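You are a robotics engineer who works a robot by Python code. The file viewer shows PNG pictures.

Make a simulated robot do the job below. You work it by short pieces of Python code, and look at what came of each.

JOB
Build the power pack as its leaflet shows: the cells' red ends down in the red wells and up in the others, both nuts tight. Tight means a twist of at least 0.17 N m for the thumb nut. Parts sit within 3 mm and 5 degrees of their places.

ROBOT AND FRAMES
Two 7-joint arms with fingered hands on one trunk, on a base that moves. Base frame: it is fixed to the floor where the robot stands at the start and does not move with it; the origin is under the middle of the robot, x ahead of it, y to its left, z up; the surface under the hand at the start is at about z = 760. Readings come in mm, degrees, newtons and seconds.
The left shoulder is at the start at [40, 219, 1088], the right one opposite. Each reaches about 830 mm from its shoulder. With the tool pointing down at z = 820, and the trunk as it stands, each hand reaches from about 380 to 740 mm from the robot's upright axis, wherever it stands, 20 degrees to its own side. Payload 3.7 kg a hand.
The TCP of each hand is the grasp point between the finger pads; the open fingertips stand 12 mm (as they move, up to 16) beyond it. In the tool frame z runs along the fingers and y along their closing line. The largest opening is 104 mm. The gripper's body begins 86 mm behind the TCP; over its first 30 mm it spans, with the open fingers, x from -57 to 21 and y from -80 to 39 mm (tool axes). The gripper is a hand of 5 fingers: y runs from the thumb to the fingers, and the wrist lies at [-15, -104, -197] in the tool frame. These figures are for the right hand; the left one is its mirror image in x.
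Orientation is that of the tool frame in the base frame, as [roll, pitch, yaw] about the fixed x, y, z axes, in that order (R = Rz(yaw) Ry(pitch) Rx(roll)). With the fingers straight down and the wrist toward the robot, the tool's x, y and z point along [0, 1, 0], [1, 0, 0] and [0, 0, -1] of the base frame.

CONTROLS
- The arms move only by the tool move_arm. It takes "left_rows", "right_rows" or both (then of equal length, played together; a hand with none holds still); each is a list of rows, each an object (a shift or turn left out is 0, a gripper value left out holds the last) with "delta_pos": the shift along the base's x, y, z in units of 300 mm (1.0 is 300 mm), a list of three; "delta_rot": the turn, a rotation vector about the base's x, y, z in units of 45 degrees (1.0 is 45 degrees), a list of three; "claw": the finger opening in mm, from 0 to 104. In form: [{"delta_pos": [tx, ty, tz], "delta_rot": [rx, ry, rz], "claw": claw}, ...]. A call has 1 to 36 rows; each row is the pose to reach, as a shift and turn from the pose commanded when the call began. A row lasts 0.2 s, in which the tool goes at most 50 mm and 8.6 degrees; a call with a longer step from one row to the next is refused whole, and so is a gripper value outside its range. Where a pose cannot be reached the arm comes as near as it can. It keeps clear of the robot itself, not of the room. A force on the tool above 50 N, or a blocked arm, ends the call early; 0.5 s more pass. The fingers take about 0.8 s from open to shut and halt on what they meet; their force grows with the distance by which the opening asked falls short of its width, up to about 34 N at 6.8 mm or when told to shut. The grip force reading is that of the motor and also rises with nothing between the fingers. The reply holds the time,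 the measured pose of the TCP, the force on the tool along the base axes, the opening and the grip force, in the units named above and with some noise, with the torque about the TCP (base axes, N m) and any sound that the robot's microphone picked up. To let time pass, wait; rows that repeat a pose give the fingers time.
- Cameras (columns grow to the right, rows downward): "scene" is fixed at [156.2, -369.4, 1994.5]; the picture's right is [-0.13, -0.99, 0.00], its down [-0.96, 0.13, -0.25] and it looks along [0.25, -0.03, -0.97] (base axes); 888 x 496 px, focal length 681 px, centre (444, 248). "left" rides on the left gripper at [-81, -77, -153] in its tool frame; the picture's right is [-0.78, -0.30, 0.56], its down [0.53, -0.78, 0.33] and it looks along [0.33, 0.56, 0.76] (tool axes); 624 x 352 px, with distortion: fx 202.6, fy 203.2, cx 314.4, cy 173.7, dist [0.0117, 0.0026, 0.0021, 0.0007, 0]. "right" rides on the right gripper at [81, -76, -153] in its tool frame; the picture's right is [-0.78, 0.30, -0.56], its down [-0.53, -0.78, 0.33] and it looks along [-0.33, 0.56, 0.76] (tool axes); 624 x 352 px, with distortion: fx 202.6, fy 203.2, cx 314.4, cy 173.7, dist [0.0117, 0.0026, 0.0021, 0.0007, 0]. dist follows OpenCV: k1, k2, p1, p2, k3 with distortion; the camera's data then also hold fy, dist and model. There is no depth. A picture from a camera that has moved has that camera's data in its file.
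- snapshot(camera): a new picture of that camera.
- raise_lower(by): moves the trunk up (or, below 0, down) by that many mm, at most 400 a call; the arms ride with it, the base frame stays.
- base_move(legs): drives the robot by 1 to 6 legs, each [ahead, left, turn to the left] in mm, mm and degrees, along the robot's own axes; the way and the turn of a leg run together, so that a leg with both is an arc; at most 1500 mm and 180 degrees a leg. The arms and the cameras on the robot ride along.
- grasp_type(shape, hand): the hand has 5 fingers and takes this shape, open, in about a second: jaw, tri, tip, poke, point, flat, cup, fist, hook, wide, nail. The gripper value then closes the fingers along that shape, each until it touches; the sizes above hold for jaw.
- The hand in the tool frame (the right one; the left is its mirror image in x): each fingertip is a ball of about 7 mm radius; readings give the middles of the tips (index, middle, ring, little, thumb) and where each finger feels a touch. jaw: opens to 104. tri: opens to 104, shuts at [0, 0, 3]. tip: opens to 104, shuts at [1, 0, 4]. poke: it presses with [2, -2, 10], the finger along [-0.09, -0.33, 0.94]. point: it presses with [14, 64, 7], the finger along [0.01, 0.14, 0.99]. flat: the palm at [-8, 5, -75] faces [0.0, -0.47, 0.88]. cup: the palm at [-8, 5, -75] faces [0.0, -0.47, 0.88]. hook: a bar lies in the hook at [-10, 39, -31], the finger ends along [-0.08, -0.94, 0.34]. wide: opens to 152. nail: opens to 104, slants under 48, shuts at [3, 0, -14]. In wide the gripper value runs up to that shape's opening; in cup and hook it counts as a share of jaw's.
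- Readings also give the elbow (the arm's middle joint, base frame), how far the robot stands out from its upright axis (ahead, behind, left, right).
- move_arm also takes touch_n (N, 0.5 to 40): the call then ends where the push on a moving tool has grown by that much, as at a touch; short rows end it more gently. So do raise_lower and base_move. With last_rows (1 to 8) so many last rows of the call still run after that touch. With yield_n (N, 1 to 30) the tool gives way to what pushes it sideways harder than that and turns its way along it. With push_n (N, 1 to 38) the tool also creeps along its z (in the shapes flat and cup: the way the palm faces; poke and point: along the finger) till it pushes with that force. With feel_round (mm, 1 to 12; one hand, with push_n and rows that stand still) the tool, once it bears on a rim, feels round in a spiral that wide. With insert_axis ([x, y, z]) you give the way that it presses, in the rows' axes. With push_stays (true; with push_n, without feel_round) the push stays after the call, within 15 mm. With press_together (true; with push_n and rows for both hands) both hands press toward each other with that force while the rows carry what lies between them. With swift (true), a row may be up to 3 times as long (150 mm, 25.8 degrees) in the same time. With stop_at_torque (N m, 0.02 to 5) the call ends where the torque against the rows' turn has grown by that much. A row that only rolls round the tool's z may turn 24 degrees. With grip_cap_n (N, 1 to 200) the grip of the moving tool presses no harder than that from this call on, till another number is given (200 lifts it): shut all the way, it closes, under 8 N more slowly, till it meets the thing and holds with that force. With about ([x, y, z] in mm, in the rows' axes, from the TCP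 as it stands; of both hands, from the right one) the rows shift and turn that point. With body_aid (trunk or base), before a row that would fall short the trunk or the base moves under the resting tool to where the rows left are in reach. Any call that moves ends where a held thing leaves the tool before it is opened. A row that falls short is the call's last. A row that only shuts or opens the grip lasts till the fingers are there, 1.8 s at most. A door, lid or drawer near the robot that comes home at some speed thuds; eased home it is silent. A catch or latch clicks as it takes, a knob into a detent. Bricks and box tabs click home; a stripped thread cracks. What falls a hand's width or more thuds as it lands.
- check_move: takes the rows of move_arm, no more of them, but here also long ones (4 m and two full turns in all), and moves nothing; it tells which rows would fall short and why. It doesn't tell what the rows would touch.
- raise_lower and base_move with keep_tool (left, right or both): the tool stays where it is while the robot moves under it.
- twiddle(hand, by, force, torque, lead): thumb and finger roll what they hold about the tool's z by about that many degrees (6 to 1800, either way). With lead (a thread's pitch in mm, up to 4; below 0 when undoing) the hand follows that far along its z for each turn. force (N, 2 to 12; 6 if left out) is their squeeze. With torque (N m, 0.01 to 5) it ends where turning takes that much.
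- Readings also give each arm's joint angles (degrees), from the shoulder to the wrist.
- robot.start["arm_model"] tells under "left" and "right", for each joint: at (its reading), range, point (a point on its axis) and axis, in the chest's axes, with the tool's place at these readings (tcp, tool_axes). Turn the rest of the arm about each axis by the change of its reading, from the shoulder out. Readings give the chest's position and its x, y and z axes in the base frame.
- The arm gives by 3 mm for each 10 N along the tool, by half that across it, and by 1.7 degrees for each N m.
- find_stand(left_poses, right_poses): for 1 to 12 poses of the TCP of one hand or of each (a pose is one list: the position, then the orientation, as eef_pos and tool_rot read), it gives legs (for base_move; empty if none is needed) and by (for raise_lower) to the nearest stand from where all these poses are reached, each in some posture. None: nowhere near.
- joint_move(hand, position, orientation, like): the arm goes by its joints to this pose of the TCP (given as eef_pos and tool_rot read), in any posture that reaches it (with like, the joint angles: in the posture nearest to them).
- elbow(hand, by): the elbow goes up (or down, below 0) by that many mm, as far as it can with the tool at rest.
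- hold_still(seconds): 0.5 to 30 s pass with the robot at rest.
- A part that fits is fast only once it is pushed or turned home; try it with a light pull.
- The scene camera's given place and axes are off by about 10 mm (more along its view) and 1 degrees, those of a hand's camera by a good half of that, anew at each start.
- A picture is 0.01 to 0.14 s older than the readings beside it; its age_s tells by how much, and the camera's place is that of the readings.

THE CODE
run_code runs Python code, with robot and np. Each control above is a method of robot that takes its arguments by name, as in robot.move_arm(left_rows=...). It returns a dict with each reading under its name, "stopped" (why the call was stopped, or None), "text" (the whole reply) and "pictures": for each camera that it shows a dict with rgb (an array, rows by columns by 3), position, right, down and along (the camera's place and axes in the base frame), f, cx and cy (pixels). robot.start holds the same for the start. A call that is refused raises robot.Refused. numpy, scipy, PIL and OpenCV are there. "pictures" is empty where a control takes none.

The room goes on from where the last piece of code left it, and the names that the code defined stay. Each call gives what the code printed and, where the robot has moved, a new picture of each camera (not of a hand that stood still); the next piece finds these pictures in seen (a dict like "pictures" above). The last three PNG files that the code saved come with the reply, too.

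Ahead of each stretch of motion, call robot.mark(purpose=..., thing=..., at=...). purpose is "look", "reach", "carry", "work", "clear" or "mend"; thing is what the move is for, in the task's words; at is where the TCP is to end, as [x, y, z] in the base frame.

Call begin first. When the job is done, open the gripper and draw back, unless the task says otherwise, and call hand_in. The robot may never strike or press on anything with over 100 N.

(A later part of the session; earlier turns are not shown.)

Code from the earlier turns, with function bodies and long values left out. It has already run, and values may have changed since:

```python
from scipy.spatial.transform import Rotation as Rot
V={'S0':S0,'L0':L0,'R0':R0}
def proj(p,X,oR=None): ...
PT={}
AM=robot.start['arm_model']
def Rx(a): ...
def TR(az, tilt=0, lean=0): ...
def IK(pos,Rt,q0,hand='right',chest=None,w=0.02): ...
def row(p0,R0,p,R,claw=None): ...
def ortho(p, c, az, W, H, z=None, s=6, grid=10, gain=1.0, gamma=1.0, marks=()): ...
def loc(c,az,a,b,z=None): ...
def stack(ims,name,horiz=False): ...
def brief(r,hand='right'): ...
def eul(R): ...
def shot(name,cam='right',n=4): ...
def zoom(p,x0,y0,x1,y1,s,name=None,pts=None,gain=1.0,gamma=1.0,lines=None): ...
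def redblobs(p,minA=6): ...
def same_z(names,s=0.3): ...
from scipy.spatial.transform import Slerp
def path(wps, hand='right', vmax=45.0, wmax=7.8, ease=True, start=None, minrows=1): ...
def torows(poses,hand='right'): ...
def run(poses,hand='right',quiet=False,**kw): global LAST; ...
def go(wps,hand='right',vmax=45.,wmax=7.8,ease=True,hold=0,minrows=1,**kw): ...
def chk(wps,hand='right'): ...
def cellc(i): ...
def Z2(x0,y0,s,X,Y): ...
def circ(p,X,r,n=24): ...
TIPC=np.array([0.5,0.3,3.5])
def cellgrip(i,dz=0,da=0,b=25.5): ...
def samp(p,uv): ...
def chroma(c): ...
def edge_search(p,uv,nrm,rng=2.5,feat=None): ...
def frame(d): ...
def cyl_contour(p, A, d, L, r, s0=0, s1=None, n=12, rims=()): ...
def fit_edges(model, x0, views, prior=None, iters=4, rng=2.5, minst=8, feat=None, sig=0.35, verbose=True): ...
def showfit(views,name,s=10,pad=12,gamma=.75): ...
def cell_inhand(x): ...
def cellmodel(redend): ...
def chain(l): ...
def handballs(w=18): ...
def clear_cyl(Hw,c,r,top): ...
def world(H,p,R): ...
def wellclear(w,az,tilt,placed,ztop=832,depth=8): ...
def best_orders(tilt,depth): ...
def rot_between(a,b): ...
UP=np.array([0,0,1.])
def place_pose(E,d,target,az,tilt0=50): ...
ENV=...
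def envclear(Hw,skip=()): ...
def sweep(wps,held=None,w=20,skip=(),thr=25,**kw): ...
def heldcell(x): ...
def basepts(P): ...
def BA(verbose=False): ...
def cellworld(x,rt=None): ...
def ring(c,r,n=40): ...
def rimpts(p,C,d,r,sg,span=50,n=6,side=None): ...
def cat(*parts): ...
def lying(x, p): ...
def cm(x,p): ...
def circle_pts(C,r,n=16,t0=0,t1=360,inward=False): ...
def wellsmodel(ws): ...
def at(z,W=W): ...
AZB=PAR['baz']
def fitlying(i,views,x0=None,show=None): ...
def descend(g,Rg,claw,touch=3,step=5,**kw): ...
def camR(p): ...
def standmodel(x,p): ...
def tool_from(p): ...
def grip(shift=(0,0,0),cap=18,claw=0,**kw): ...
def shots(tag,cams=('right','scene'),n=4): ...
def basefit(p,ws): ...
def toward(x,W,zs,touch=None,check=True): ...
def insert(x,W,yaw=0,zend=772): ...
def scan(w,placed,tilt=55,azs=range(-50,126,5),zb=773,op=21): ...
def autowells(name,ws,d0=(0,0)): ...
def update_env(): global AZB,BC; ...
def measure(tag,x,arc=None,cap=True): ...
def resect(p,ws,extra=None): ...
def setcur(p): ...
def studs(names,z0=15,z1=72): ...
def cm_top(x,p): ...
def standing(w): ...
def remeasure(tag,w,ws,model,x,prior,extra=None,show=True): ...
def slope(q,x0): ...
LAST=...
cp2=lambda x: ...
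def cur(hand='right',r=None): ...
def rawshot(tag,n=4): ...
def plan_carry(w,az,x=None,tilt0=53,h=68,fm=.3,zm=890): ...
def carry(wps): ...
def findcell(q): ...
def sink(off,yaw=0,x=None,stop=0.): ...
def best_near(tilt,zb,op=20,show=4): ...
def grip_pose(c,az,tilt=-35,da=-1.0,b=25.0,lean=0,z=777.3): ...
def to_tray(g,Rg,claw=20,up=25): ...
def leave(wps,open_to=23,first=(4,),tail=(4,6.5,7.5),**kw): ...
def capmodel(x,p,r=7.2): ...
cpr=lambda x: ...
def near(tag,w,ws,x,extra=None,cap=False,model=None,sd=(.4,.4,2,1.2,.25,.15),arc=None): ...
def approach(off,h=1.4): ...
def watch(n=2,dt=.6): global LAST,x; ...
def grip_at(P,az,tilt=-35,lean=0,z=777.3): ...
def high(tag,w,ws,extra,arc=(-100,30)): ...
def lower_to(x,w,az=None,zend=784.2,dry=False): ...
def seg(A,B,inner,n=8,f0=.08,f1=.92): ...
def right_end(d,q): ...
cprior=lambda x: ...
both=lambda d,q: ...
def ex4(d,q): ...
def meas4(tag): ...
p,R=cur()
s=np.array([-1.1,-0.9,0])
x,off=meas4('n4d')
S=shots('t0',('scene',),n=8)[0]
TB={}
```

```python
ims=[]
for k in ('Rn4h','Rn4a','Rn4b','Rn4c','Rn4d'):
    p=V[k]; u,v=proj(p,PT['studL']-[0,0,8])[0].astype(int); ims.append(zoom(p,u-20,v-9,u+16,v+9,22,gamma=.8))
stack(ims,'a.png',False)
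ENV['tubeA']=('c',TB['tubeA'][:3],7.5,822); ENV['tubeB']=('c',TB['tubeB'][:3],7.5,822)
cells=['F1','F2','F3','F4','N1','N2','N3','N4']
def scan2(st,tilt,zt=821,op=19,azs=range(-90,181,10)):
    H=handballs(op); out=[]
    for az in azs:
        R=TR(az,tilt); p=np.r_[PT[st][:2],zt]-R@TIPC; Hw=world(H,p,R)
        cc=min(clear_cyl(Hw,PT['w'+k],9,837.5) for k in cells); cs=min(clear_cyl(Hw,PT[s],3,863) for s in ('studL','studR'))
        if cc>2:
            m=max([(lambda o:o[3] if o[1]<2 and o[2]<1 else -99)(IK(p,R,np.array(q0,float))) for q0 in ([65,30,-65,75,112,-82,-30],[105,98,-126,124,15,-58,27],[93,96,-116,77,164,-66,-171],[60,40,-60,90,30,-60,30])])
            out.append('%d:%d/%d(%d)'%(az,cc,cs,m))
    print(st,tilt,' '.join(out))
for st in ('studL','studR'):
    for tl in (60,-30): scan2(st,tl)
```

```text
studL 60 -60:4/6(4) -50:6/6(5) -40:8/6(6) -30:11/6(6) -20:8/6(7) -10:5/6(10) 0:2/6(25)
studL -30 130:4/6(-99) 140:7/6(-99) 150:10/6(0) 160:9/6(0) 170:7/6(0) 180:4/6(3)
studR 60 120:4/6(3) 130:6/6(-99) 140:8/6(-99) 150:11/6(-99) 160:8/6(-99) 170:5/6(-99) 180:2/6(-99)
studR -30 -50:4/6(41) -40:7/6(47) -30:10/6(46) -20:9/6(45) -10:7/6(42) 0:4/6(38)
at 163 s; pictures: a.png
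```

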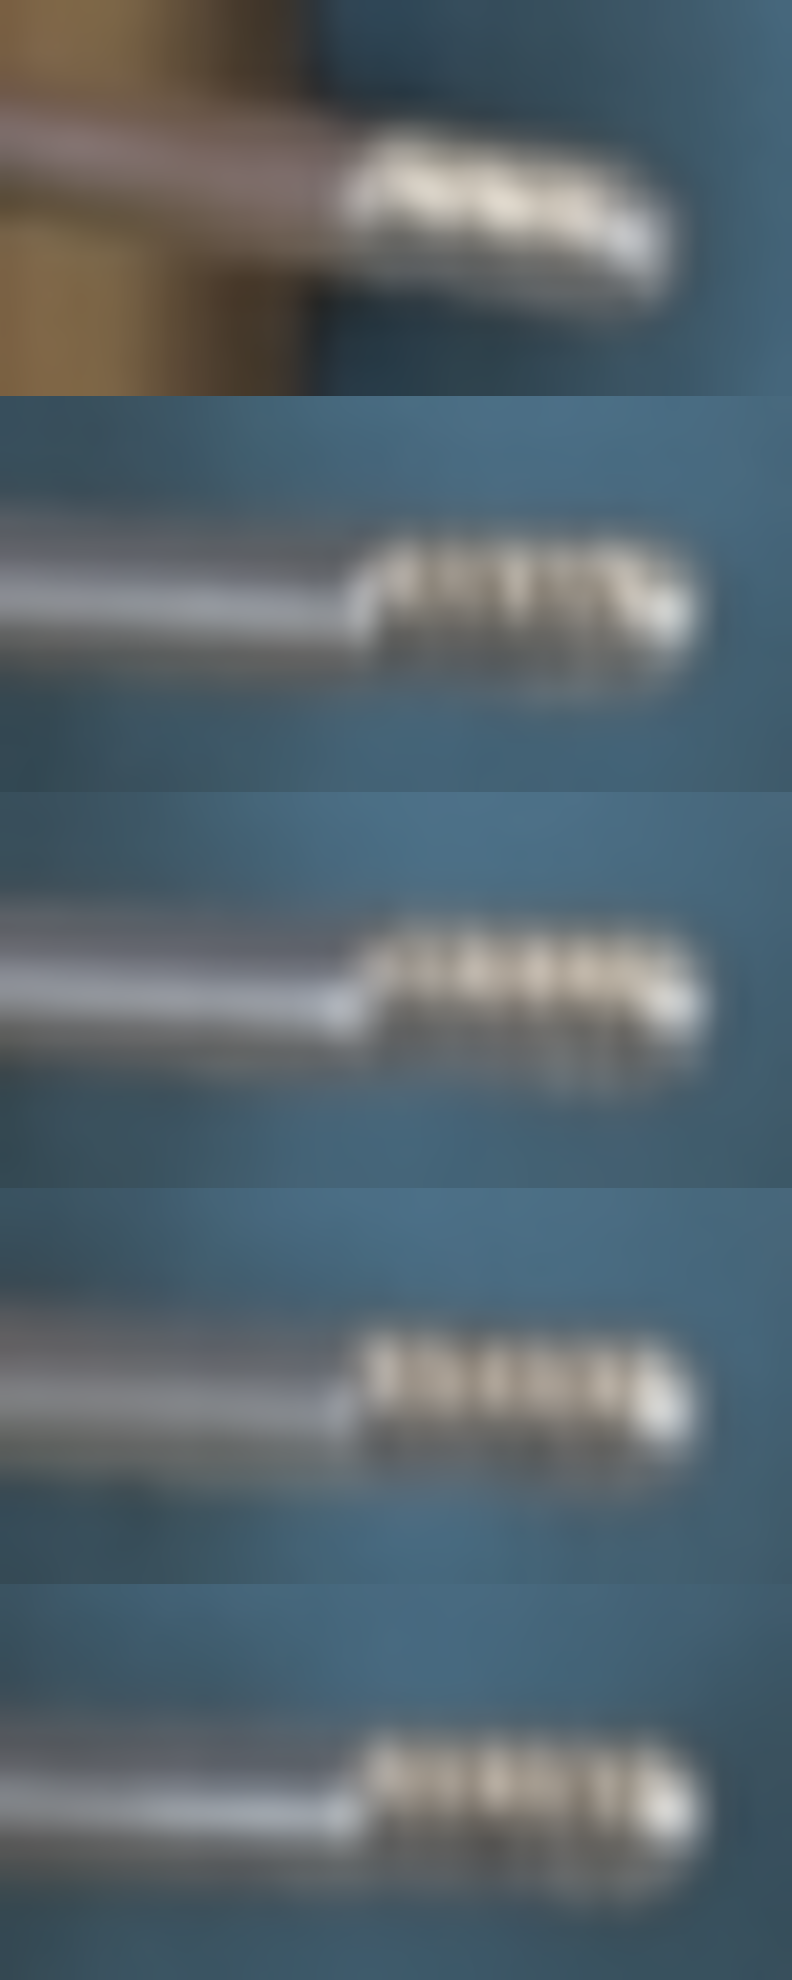

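```python
for st in ('studL','studR'):
  for tl in (45,55,65):
    out=[]
    for az in range(-30,41,10):
        R=TR(az,tl); H=handballs(19)
        for zt in np.arange(822,860,1.):
            Hw=world(H,np.r_[PT[st][:2],zt]-R@TIPC,R)
            if min(clear_cyl(Hw,PT['w'+k],9,837.5) for k in cells)>2 and min(clear_cyl(Hw,PT[s],3,863) for s in ('studL','studR'))>2: break
        o=IK(np.r_[PT[st][:2],zt]-R@TIPC,R,np.array(LAST['right_joint angles'],float)); o2=IK(np.r_[PT[st][:2],915]-R@TIPC,R,o[0])
        out.append('%d:%d(%d,%d)'%(az,zt,o[3],o2[3]))
    print(st,tl,' '.join(out))
for az in range(0,91,15):
    R=TR(az,55); p=TB['tubeA'][:3]-[0,0,6]-R@TIPC; o=IK(p,R,np.array(LAST['right_joint angles'],float))
    print(az,np.round(o[0]),round(o[3]),{n:round(float(v),1) for n,v in envclear(world(handballs(30),p,R),('tubeA',)).items() if v<25}, robot.check_move(right_rows=torows([(cur()[0]+[0,0,60],cur()[1],None),(p+[0,0,40],R,None),(p,R,None)]))['text'].split('\n')[0][:120])
print(AM['right']['range'])
```

```text
studL 45 -30:822(12,9) -20:822(16,12) -10:822(21,17) 0:839(25,22) 10:844(22,19) 20:846(20,18) 30:847(21,18) 40:847(23,20)
studL 55 -30:822(8,6) -20:822(9,7) -10:822(14,10) 0:838(21,18) 10:844(21,17) 20:846(19,15) 30:847(18,14) 40:847(19,16)
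studL 65 -30:822(4,3) -20:822(4,2) -10:822(12,27) 0:822(16,11) 10:844(22,16) 20:846(18,13) 30:847(17,12) 40:847(18,13)
studR 45 -30:833(22,16) -20:829(31,24) -10:837(28,24) 0:841(25,23) 10:842(25,22) 20:843(26,24) 30:844(29,27) 40:843(34,26)
studR 55 -30:837(15,10) -20:834(22,18) -10:839(27,23) 0:842(24,20) 10:843(22,18) 20:844(23,19) 30:844(26,22) 40:843(30,26)
studR 65 -30:840(8,4) -20:837(15,12) -10:841(25,22) 0:843(24,18) 10:844(22,16) 20:844(22,16) 30:844(24,19) 40:844(28,23)
0 [ 104.    3. -134.  113.   63. -104.   94.] 11 {'tubeB': 22.3, 'tray': 24.5} every row is in reach
15 [ 102.    8. -134.  123.   47. -105.   89.] 10 {'tubeB': 16.4, 'tray': 24.5} every row is in reach
30 [  48.   34.  -83.  132.  -11. -112.   24.] 3 {'tubeB': 10.2, 'tray': 24.5} every row is in reach
45 [ 26.  40. -62. 138. -17. -90.   2.] 6 {'tubeB': 4.1, 'tray': 24.5} right hand would fall short: row 2 (row 2: joint 4 at its end (1 is at the shoulder); short by 185.0 mm and 17.0 degrees
60 [ 17.  49. -50. 141.  -7. -69.  -8.] 3 {'tubeB': -1.3, 'tray': 24.5} right hand would fall short: row 2, 3 (row 2: joint 4 at its end (1 is at the shoulder); short by 194.0 mm and 26.0 degr
75 [ 17.  61. -48. 140.   5. -48. -13.] 4 {'tubeB': -4.7, 'tray': 24.5} right hand would fall short: row 2 (row 2: joint 4 at its end (1 is at the shoulder); short by 179.0 mm and 31.0 degrees
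90 [ 19.  70. -48. 135.  27. -27. -32.] 9 {'tubeB': -8.3, 'tray': 24.5} every row is in reach
[[-66.0, 170.0], [-23.0, 147.0], [-147.0, 147.0], [2.0, 144.0], [-164.0, 164.0], [-115.0, 115.0], [-172.0, 172.0]]
at 163 s; pictures: scene
```

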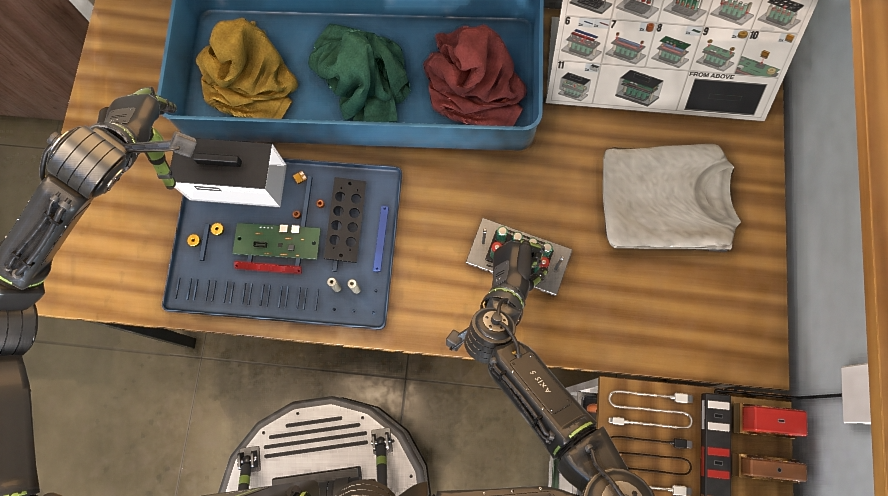

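```python
TT=47
def tube_pose(top,az,dz=-5.5): 
    R=TR(az,TT); return np.array(top)+[0,0,dz]-R@TIPC,R
g,Rg=tube_pose(TB['tubeA'][:3]-[0,0,.5],3)
p,R=cur(); sl=Slerp([0,1],Rot.from_matrix([R,Rg]))
wps=[(p+[0,0,26],R,20.5),(np.r_[p[:2]+(g-p)[:2]*.1,888],sl(.1).as_matrix(),24),(np.r_[p[:2]+(g-p)[:2]*.55,880],sl(.6).as_matrix(),28),(g+[0,0,36],Rg,28),(g+[0,0,24],Rg,28)]
sweep(wps,skip=('N4',),w=24); t=chk(wps+[(g,Rg,28)]); assert t.startswith('every')
robot.mark(purpose='reach',thing='first white tube',at=[float(v) for v in g])
r=leave(wps,open_to=20.5)
q=rawshot('tA'); zoom(q,220,150,380,280,8,'a.png',gamma=.7,lines=[ring(TB['tubeA'][:3],7.5),ring(TB['tubeA'][:3]-[0,0,56],7.5),ring(TB['tubeB'][:3],7.5)])
S=shots('tA',('scene',))[0]; zoom(S,460,210,580,305,9,'b.png',gamma=.8)
```

```text
clear {'F4': (7.0, 0.02), 'F3': (4.3, 0.02), 'F2': (16.6, 0.02), 'N2': (16.8, 0.02), 'N3': (3.7, 0.02), 'tubeA': (14.4, 1.0)} rows 11
every row is in reach
t 167.3 stopped: None | pos [417.0, -168.8, 835.7] rot [-180.0, 47.3, 93.0] F [0.7, -0.1, -1.2] T [0.08, -0.01, -0.02] w 28.1 gf 0.1
  q [101.0, 13.8, -124.9, 120.1, 53.8, -107.0, 90.2] tips [0.0, 21.0, 4.3] [0.0, -22.1, 2.8] chest [2.6, -0.7, 1095.2]
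  >> right joints allow a turn about the tool's z of: [80.0, -200.0]
at 167 s; pictures: scene, right, a.png, b.png
```

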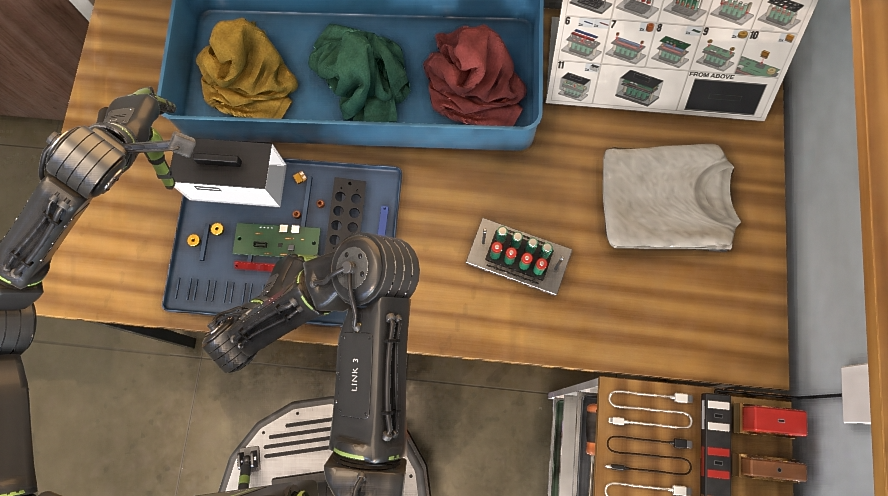

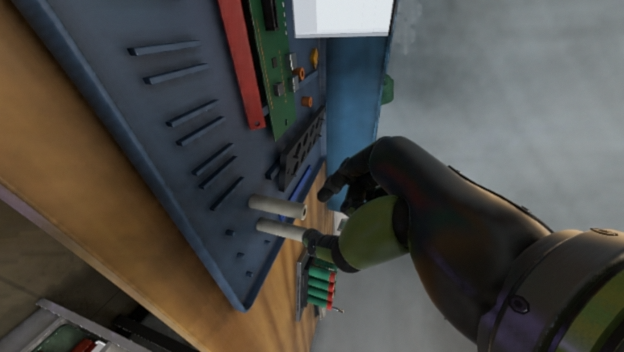

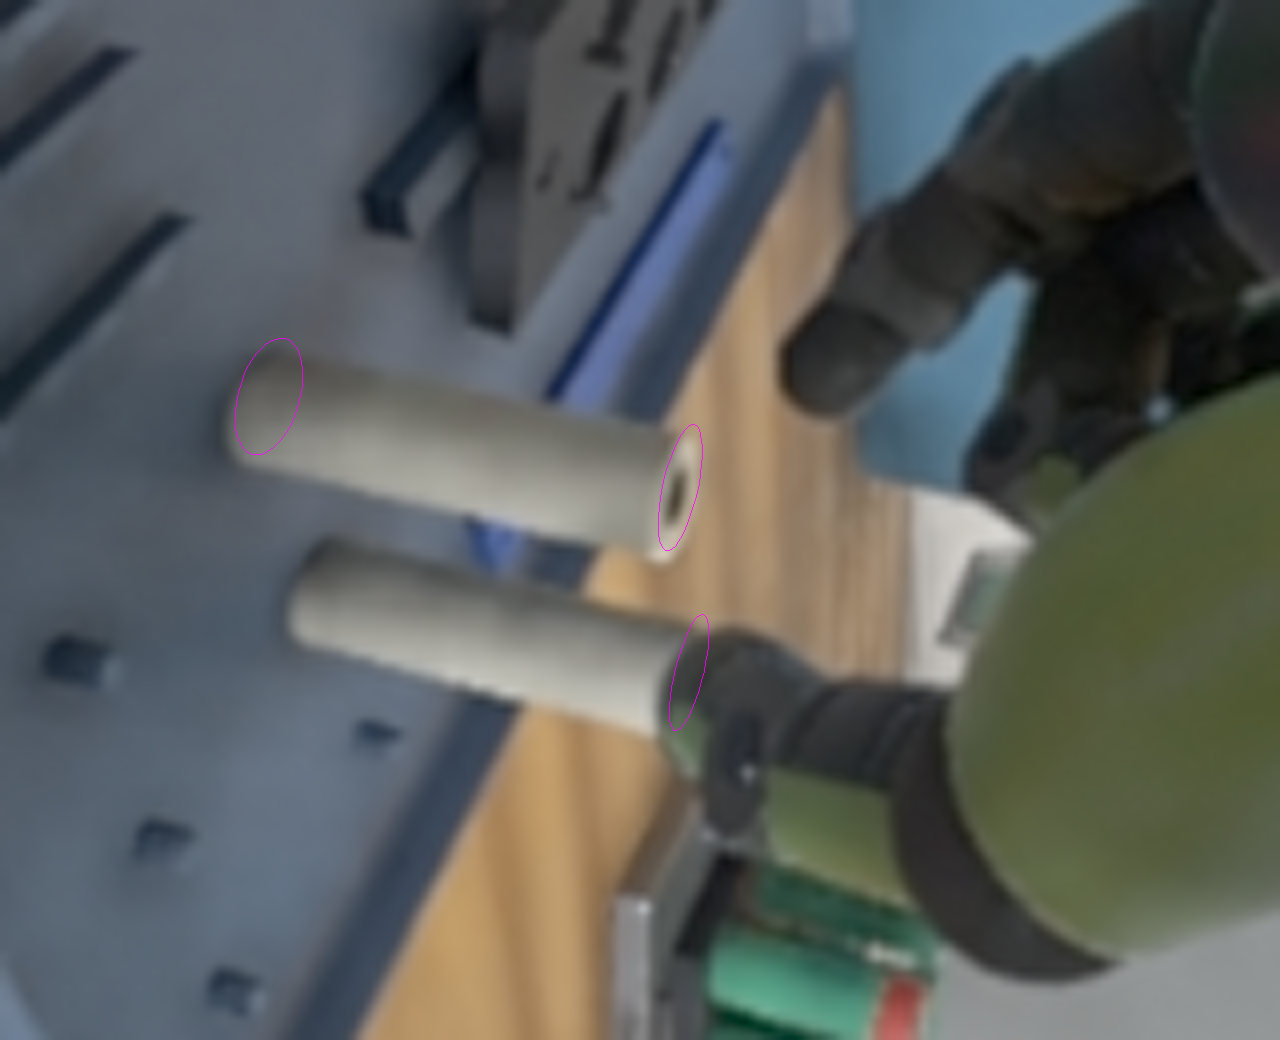

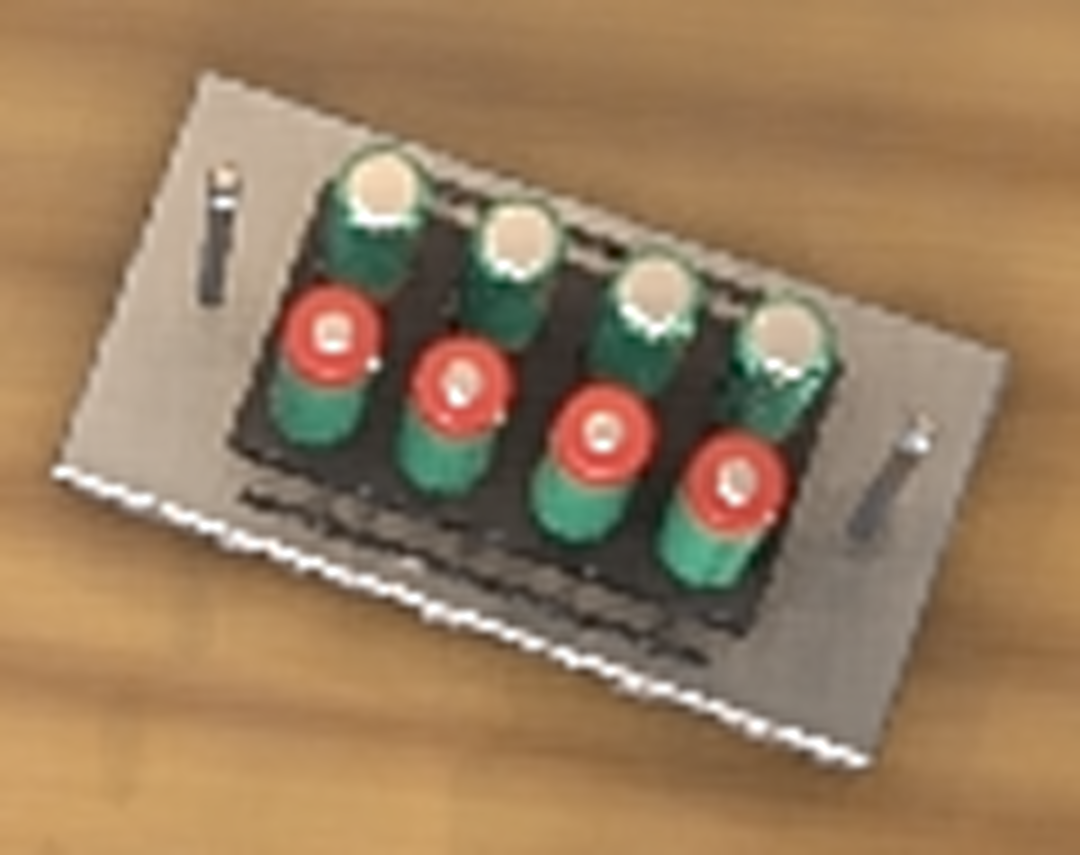

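```python
def tube_parts(p,top,d,L,r,hide=0,topring=True):
    B=top-d*L; parts=[cyl_contour(p,B,d,L,r,2,L-2-hide,12),rimpts(p,B,d,r,-1,side=1)]
    if topring: parts.append(rimpts(p,top,d,r,1,side=-1,span=topring if topring is not True else 50))
    return parts
x0=np.r_[TB['tubeA'][:3],56,7.4]
def m(x,p): return cat(*tube_parts(p,np.array(x[:3]),UP,x[3],x[4]))
y=fit_edges(m,x0+[-1,0,-1,0,0],[q],lambda x:(x-x0)/[1,1,2,3,.5],iters=5,rng=2.2,minst=4); showfit([q],'a.png',s=14)
zoom(q,200,0,345,215,6,'b.png',gamma=.6)
```

```text
fit [ 417.94 -170.94  820.81   54.92    7.4 ] +- [0.45 0.88 0.34 0.41 0.08] n [36] rms 0.25
at 167 s; pictures: a.png, b.png
```

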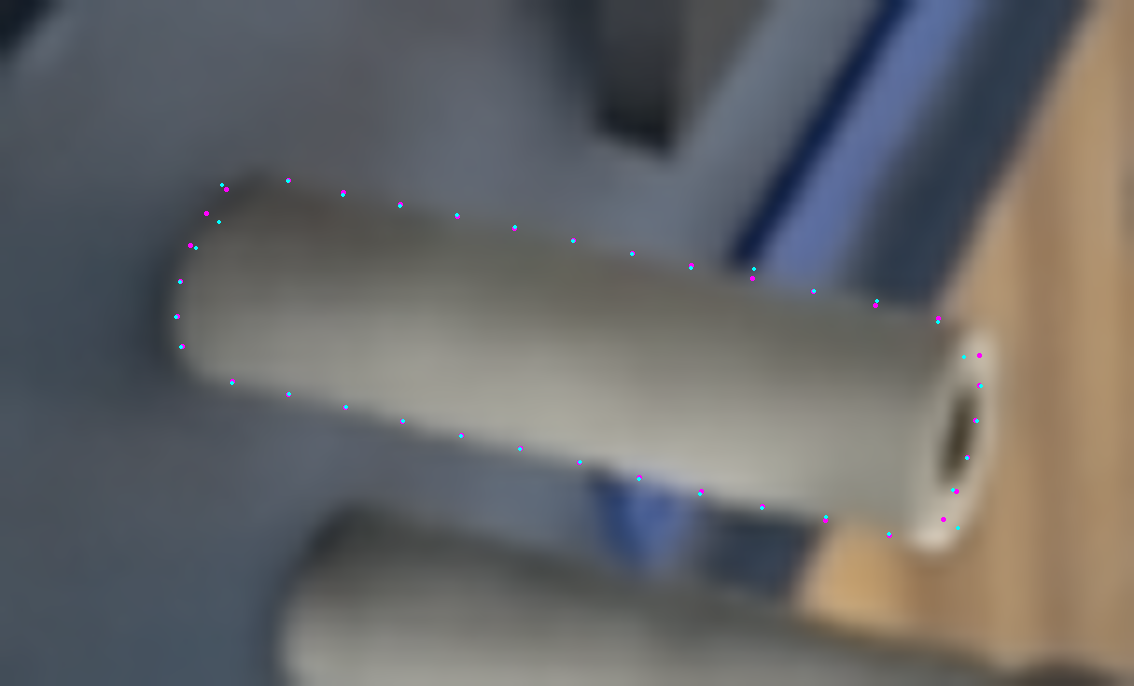

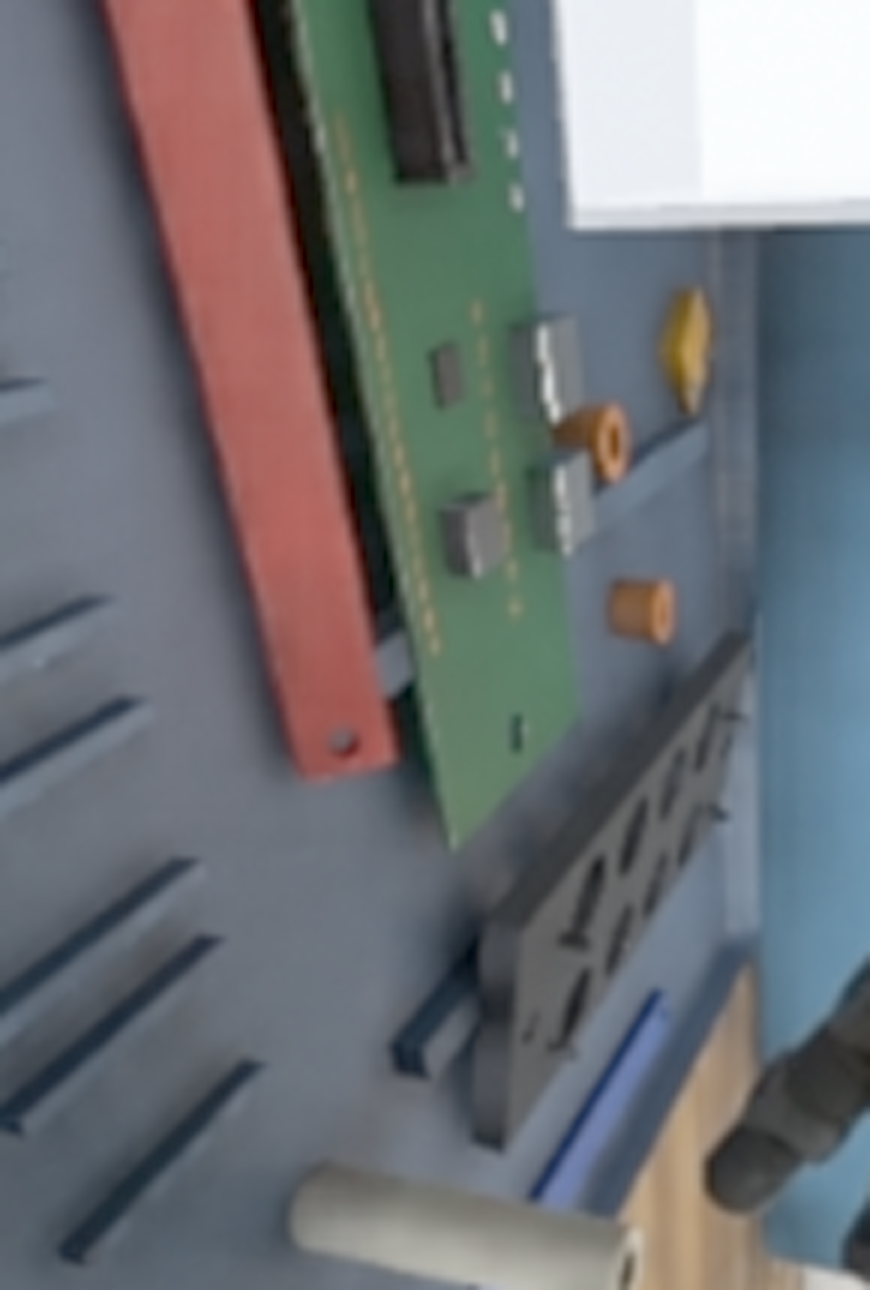

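```python
TL,TRAD=55.8,7.45
g,Rg=tube_pose([418.1,-170.7,821.5],3)
r=descend(g,Rg,24)
q=rawshot('tA2'); x0=np.r_[418.1,-170.7,821.5]
def m(x,p): return cat(*tube_parts(p,np.array(x[:3]),UP,TL,TRAD,hide=12,topring=False))
y=fit_edges(m,x0,[q],lambda x:(x-x0)/[1,1,1],iters=5,rng=2.2,minst=4); showfit([q],'a.png',s=14,pad=24)
p,R=cur(); print('top in tool',(y-p)@R,'shift',tube_pose(y,3)[0]-p)
```

```text
t 168.6 stopped: None | pos [417.9, -169.9, 818.0] rot [179.9, 46.8, 92.7] F [-0.4, -0.4, 0.5] T [-0.03, 0.03, -0.01] w 21.0 gf 0.1
  q [98.7, 13.7, -126.3, 119.2, 51.6, -106.2, 91.4] tips [0.3, 19.2, 3.8] [0.3, -19.3, 3.6] chest [2.6, -0.7, 1095.2]
  >> right joints allow a turn about the tool's z of: [80.0, -210.0]
fit [ 418.66 -170.32  821.41] +- [0.36 0.7  0.45] n [30] rms 0.18
top in tool [-2.57  0.16 -1.87] shift [-0.23  1.82  0.41]
at 169 s; pictures: scene, right, a.png
```

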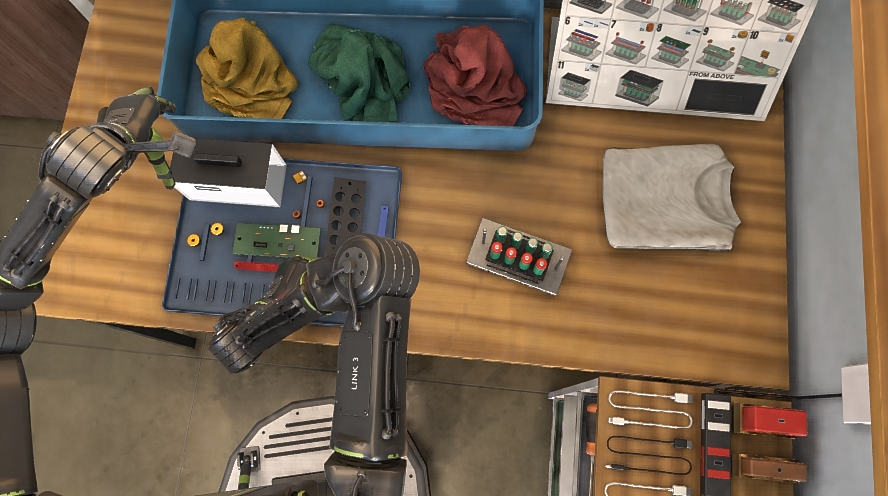

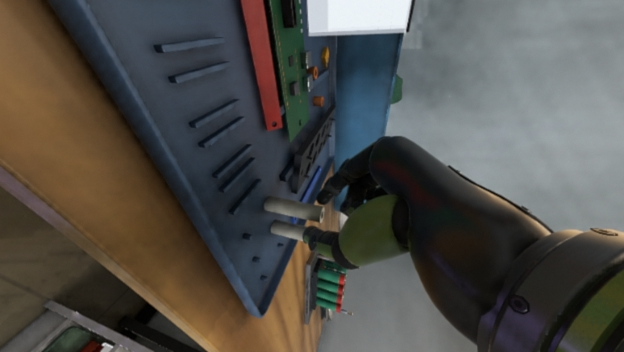

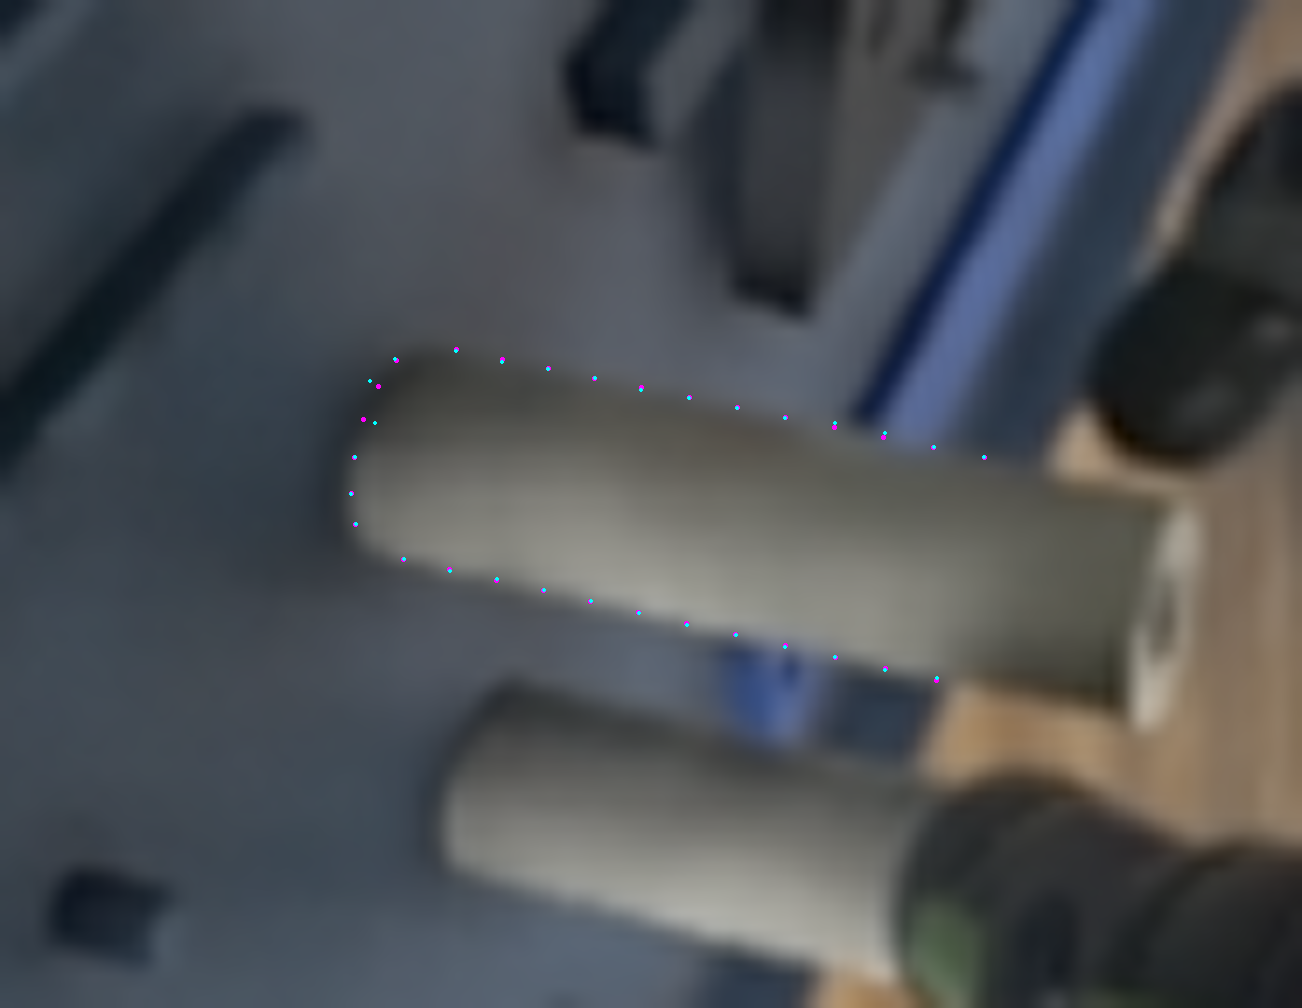

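```python
r=grip((-0.2,1.2,-1.0),cap=10)
RT0=TR(0,TT)   # level frame of the tube grip: columns of LV are x0 (camera side), y, up, in tool axes
LV=RT0.T@np.array([[0,1,0],[1,0,0],[0,0,1.]]).T
def tube_inhand(x):
    # x: bottom centre (x0,y,down from tips), slopes of the axis (deg)
    B=TIPC+LV@np.array([x[0],x[1],-x[2]]); d=LV@np.array([np.tan(np.radians(x[3])),np.tan(np.radians(x[4])),1]); return B,d/np.linalg.norm(d)
def tworld(x,rt=None):
    B,d=tube_inhand(x); p,R=cur() if rt is None else rt; return p+R@B,R@d
def tm(x,p):
    B,d=tworld(x,p['rt']); top=B+d*TL
    if p['cam']=='scene': return cat(circle_pts(top,TRAD,10,*p.get('arc',(170,330))),circle_pts(top,3.2,10))
    return cat(*tube_parts(p,top,d,TL,TRAD,hide=14,topring=False),rimpts(p,top,d,TRAD,1,side=1,span=25,n=4))
def tprior(x):
    n=x[0]+x[2]*np.tan(np.radians(x[3])); yy=x[1]+x[2]*np.tan(np.radians(x[4]))
    return np.array([n/1.0,yy/1.5,(x[2]-49.5)/3,x[3]/1.5,x[4]/2.5])
q=rawshot('tA3'); xt=fit_edges(tm,[0,0,49.5,0,0],[q],tprior,iters=5,rng=2.5,minst=4); showfit([q],'a.png',s=14,pad=24); print(tworld(xt))
```

```text
t 169.3 stopped: None | pos [417.5, -168.0, 816.8] rot [179.9, 46.8, 92.7] F [0.5, 0.7, 0.2] T [0.01, 0.02, 0.0] w 6.9 gf 4.7
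  q [98.5, 13.4, -126.3, 118.9, 51.6, -106.3, 91.4] tips [-0.1, 14.4, 5.2] [-0.3, -12.7, 4.1] chest [2.6, -0.7, 1095.2]
  >> right_touch: [[0.8, 8.5, 4.4], -, -, -, [0.7, -6.1, 3.1]]
  >> right joints allow a turn about the tool's z of: [80.0, -200.0]
fit [ 0.11  0.32 48.53 -0.07  0.28] +- [0.56 0.27 0.3  0.7  0.43] n [34] rms 0.18
(array([ 418.13, -170.42,  764.92]), array([ 0.01, -0.  ,  1.  ]))
at 169 s; pictures: scene, right, a.png
```

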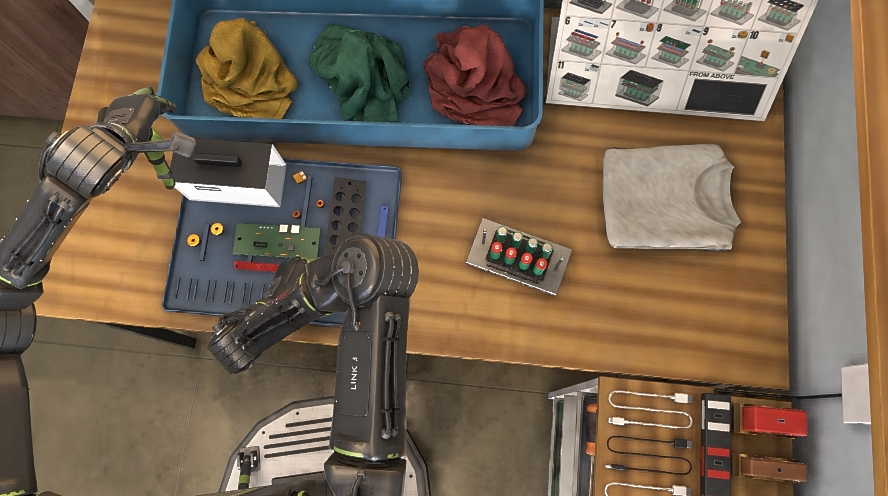

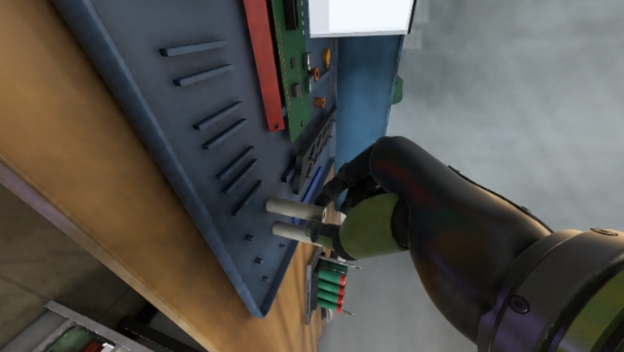

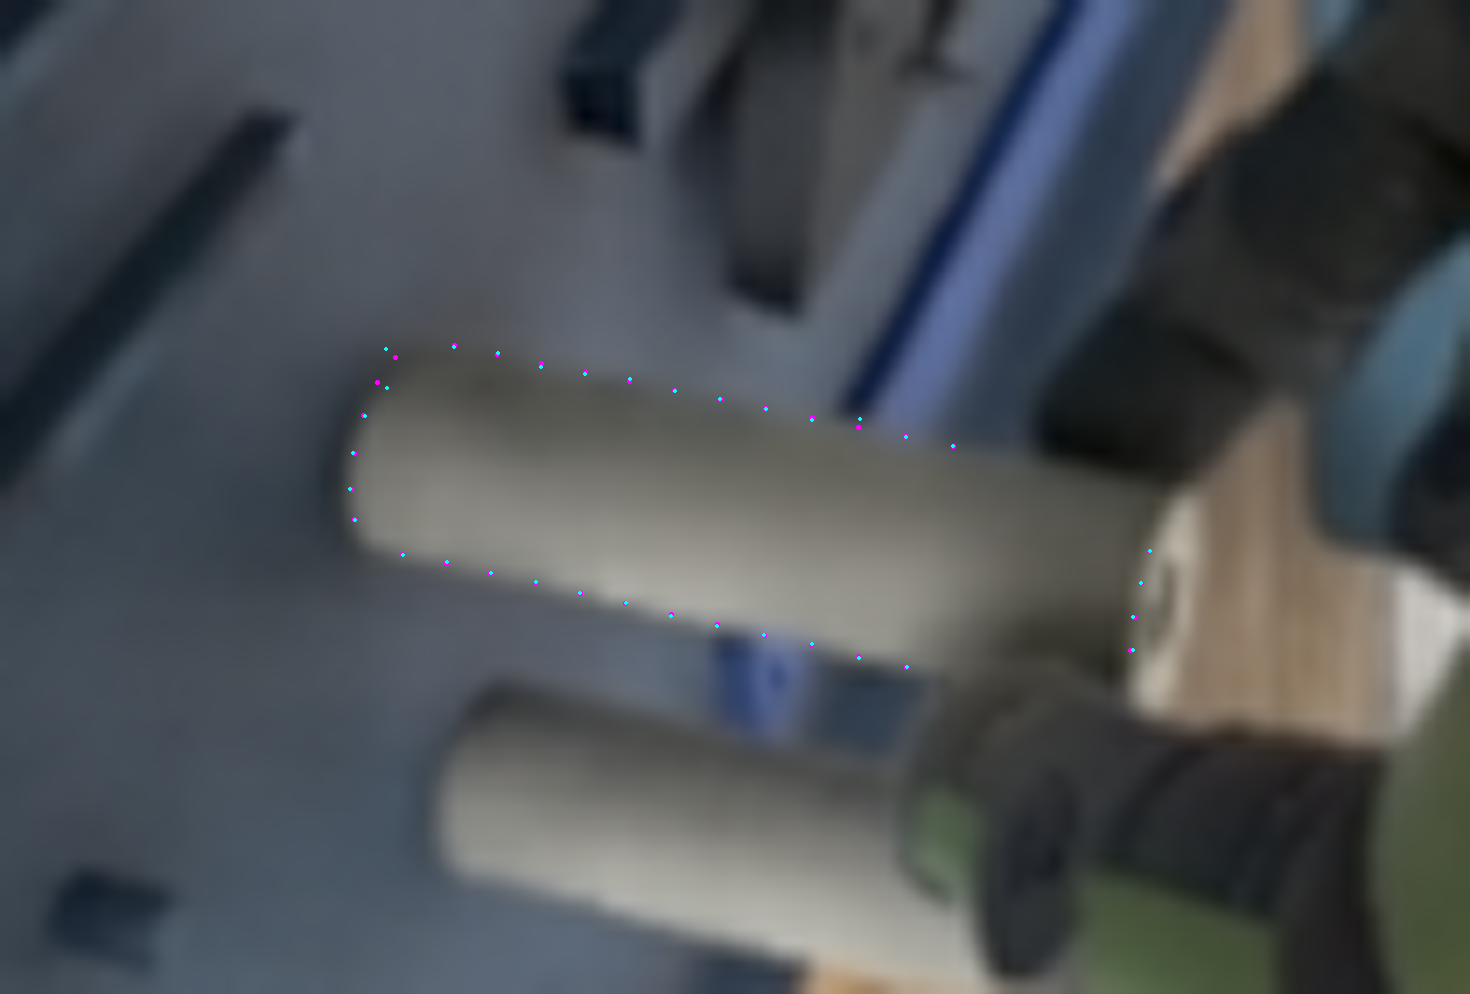

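```python
def tube_carry(xt,st,az=-18,h=2.5,first=(4,11,22),via=None):
    B,d=tube_inhand(xt); p,R=cur(); Rn=TR(az,TT); Rn=rot_between(Rn@d,UP)@Rn; pe=PT[st]+[0,0,h]-Rn@B; sl=Slerp([0,1],Rot.from_matrix([R,Rn]))
    wps=via or [(p+[2,0,62],R),(np.r_[p[:2]+(pe-p)[:2]*.2,p[2]+100],sl(.2).as_matrix())]
    wps=wps+[(np.r_[p[:2]+(pe-p)[:2]*.8,pe[2]+24],sl(.85).as_matrix()),(pe+[0,0,12],Rn)]
    held=np.array([np.r_[B+d*k,7.5] for k in range(5,52,6)]); st0=(p+[0,0,first[-1]],R)
    sweep(wps,held,skip=('tubeA','tray','table'),start=st0)
    ps=[(p+[0,0,k],R,None) for k in first]+path(wps,start=st0)+[(pe+[0,0,k],Rn,None) for k in (6,2.5,.7,0)]
    t=robot.check_move(right_rows=torows(ps+[(pe-[0,0,92],Rn,None)]))['text'].split('\n')[0]; print(t,len(ps)); assert t.startswith('every')
    return ps,pe
ps,pe=tube_carry(xt,'studL')
robot.mark(purpose='carry',thing='first white tube onto the left stud',at=[float(v) for v in pe-[0,0,92]])
r=run(ps); ENV.pop('tubeA')
q=rawshot('tA4',6); S=shots('tA4',('scene',),6)[0]
zoom(q,150,130,360,300,6,'a.png',gamma=.7,pts={'L':PT['studL'],'Lb':PT['studLb'],'R':PT['studR'],'B':tworld(xt)[0]})
u,v=proj(S,PT['studL'])[0].astype(int); zoom(S,u-22,v-26,u+22,v+22,16,'b.png',pts={'L':PT['studL'],'T':tworld(xt)[0]+[0,0,TL]})
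```

```text
clear {'tubeB': (20.5, 0.02), 'studL': (11.3, 1.0)} rows 9
every row is in reach 16
t 172.2 stopped: stopped in row 13 (right hand): the held thing left the tool; the commanded pose is now the measured one | pos [458.0, -413.3, 938.7] rot [179.7, 47.0, 73.2] F [-0.4, -0.3, 1.1] T [0.0, -0.03, 0.0] w 0.2 gf 2.9
  q [120.8, 54.4, -130.0, 116.6, 49.5, -98.4, 60.1] tips [0.9, 8.1, 6.2] [0.0, -7.0, 3.0] chest [2.2, -0.1, 1092.8]
  >> right joints allow a turn about the tool's z of: [50.0, -160.0]
  >> heard: thud
  >> stopped in row 13 (right hand): the held thing left the tool; the commanded pose is now the measured one
at 172 s; pictures: scene, right, a.png, b.png
```

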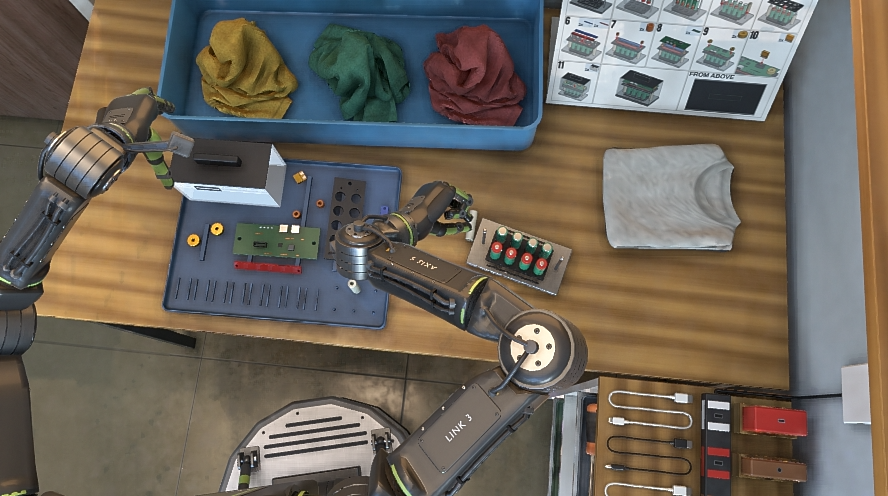

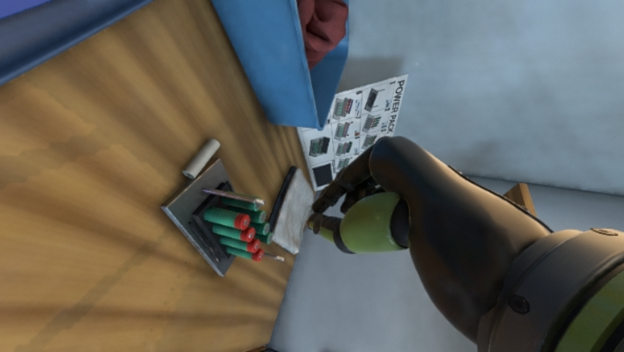

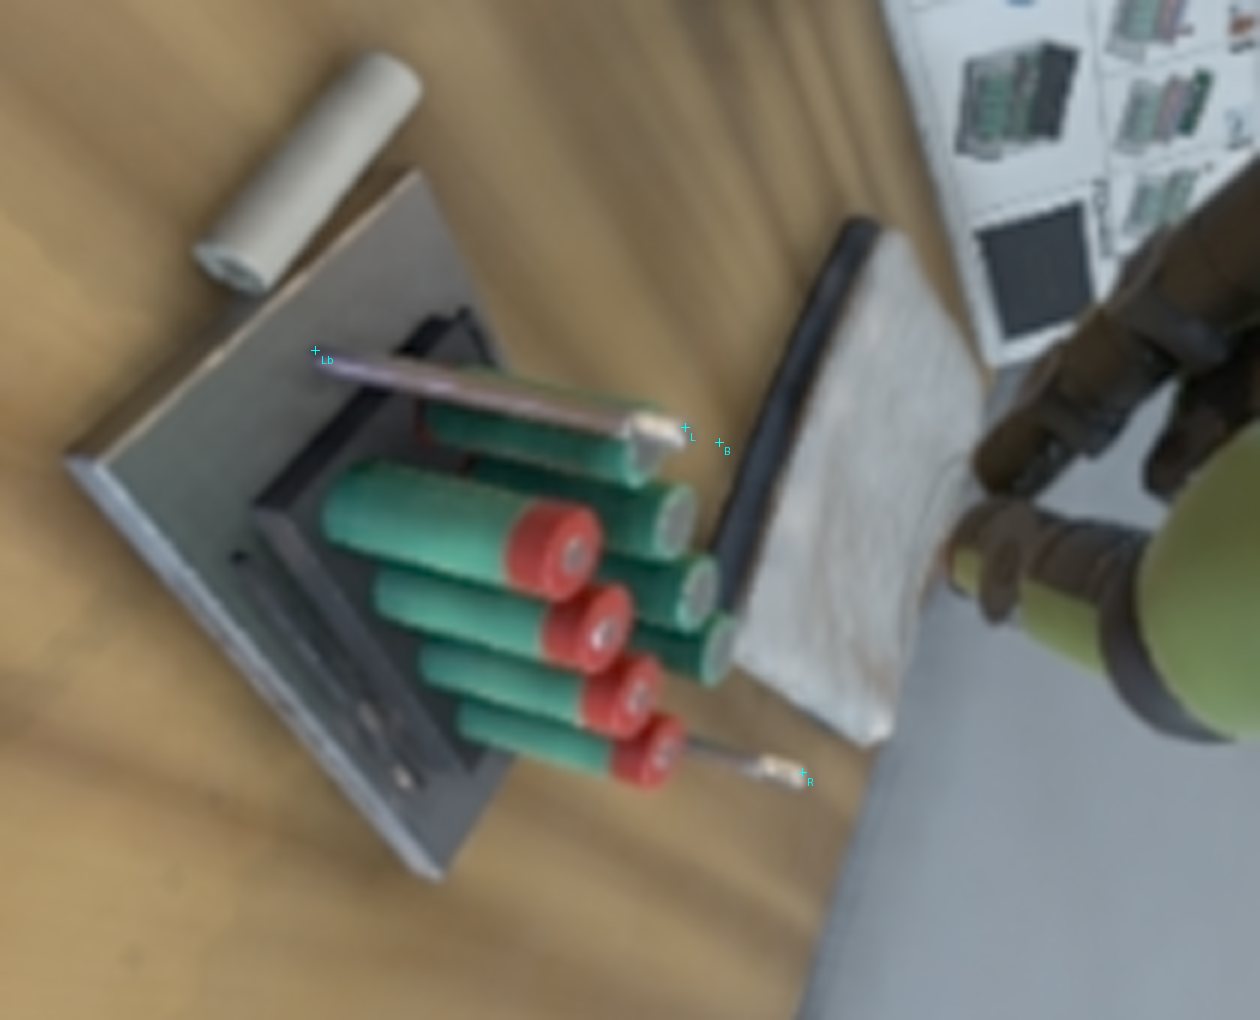

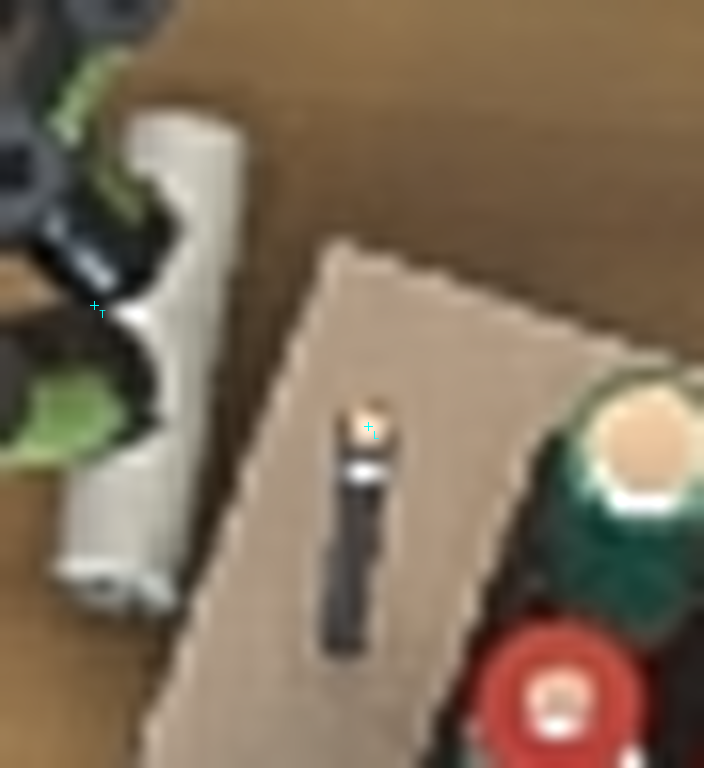

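```python
q=V['RtA4']; S=V['StA4']
def exL(d,q):
    eb=loc([0,0,0],AZB,0,1); ea=loc([0,0,0],AZB,1,0)
    return studs(['studL'],4,40)(d,q)+[seg(PT['bNL']+d,PT['bFL']+d,5*ea,10,.05,.95),seg(PT['bNL']+d,PT['bNR']+d,5*eb,10,.05,.95)]
print([k for k in PT])
```

```text
['nutA', 'nutB', 'ringA', 'ringB', 'pcbL', 'pcbR', 'plF', 'plN', 'redL', 'redR', 'bluF', 'bluN', 'tubeA', 'tubeB', 'cvTNR', 'cvTFR', 'cvBNR', 'cvBNL', 'bump1', 'bump2', 'pcbNL', 'pcbNR', 'pcbFL', 'pcbFR', 'plNL', 'plNR', 'plFL', 'plFR', 'studL', 'bsFL', 'bsNL', 'studLb', 'cvTNL', 'bump3', 'cvTFL', 'band1', 'band2', 'band3', 'band4', 'band5', 'band6', 'band7', 'band8', 'tabNL', 'bsNLb', 'hNL', 'hNLb', 'bsNR', 'bsNRb', 'hNR', 'hNRb', 'bsFLb', 'hFL', 'hFLb', 'bsFR', 'bsFRb', 'hFR', 'hFRb', 'studR', 'studRb', 'wF1', 'dF1', 'wF2', 'dF2', 'wF3', 'dF3', 'wF4', 'dF4', 'wN1', 'dN1', 'wN2', 'dN2', 'wN3', 'dN3', 'wN4', 'dN4']
at 172 s; pictures: none, as the robot has not moved
```

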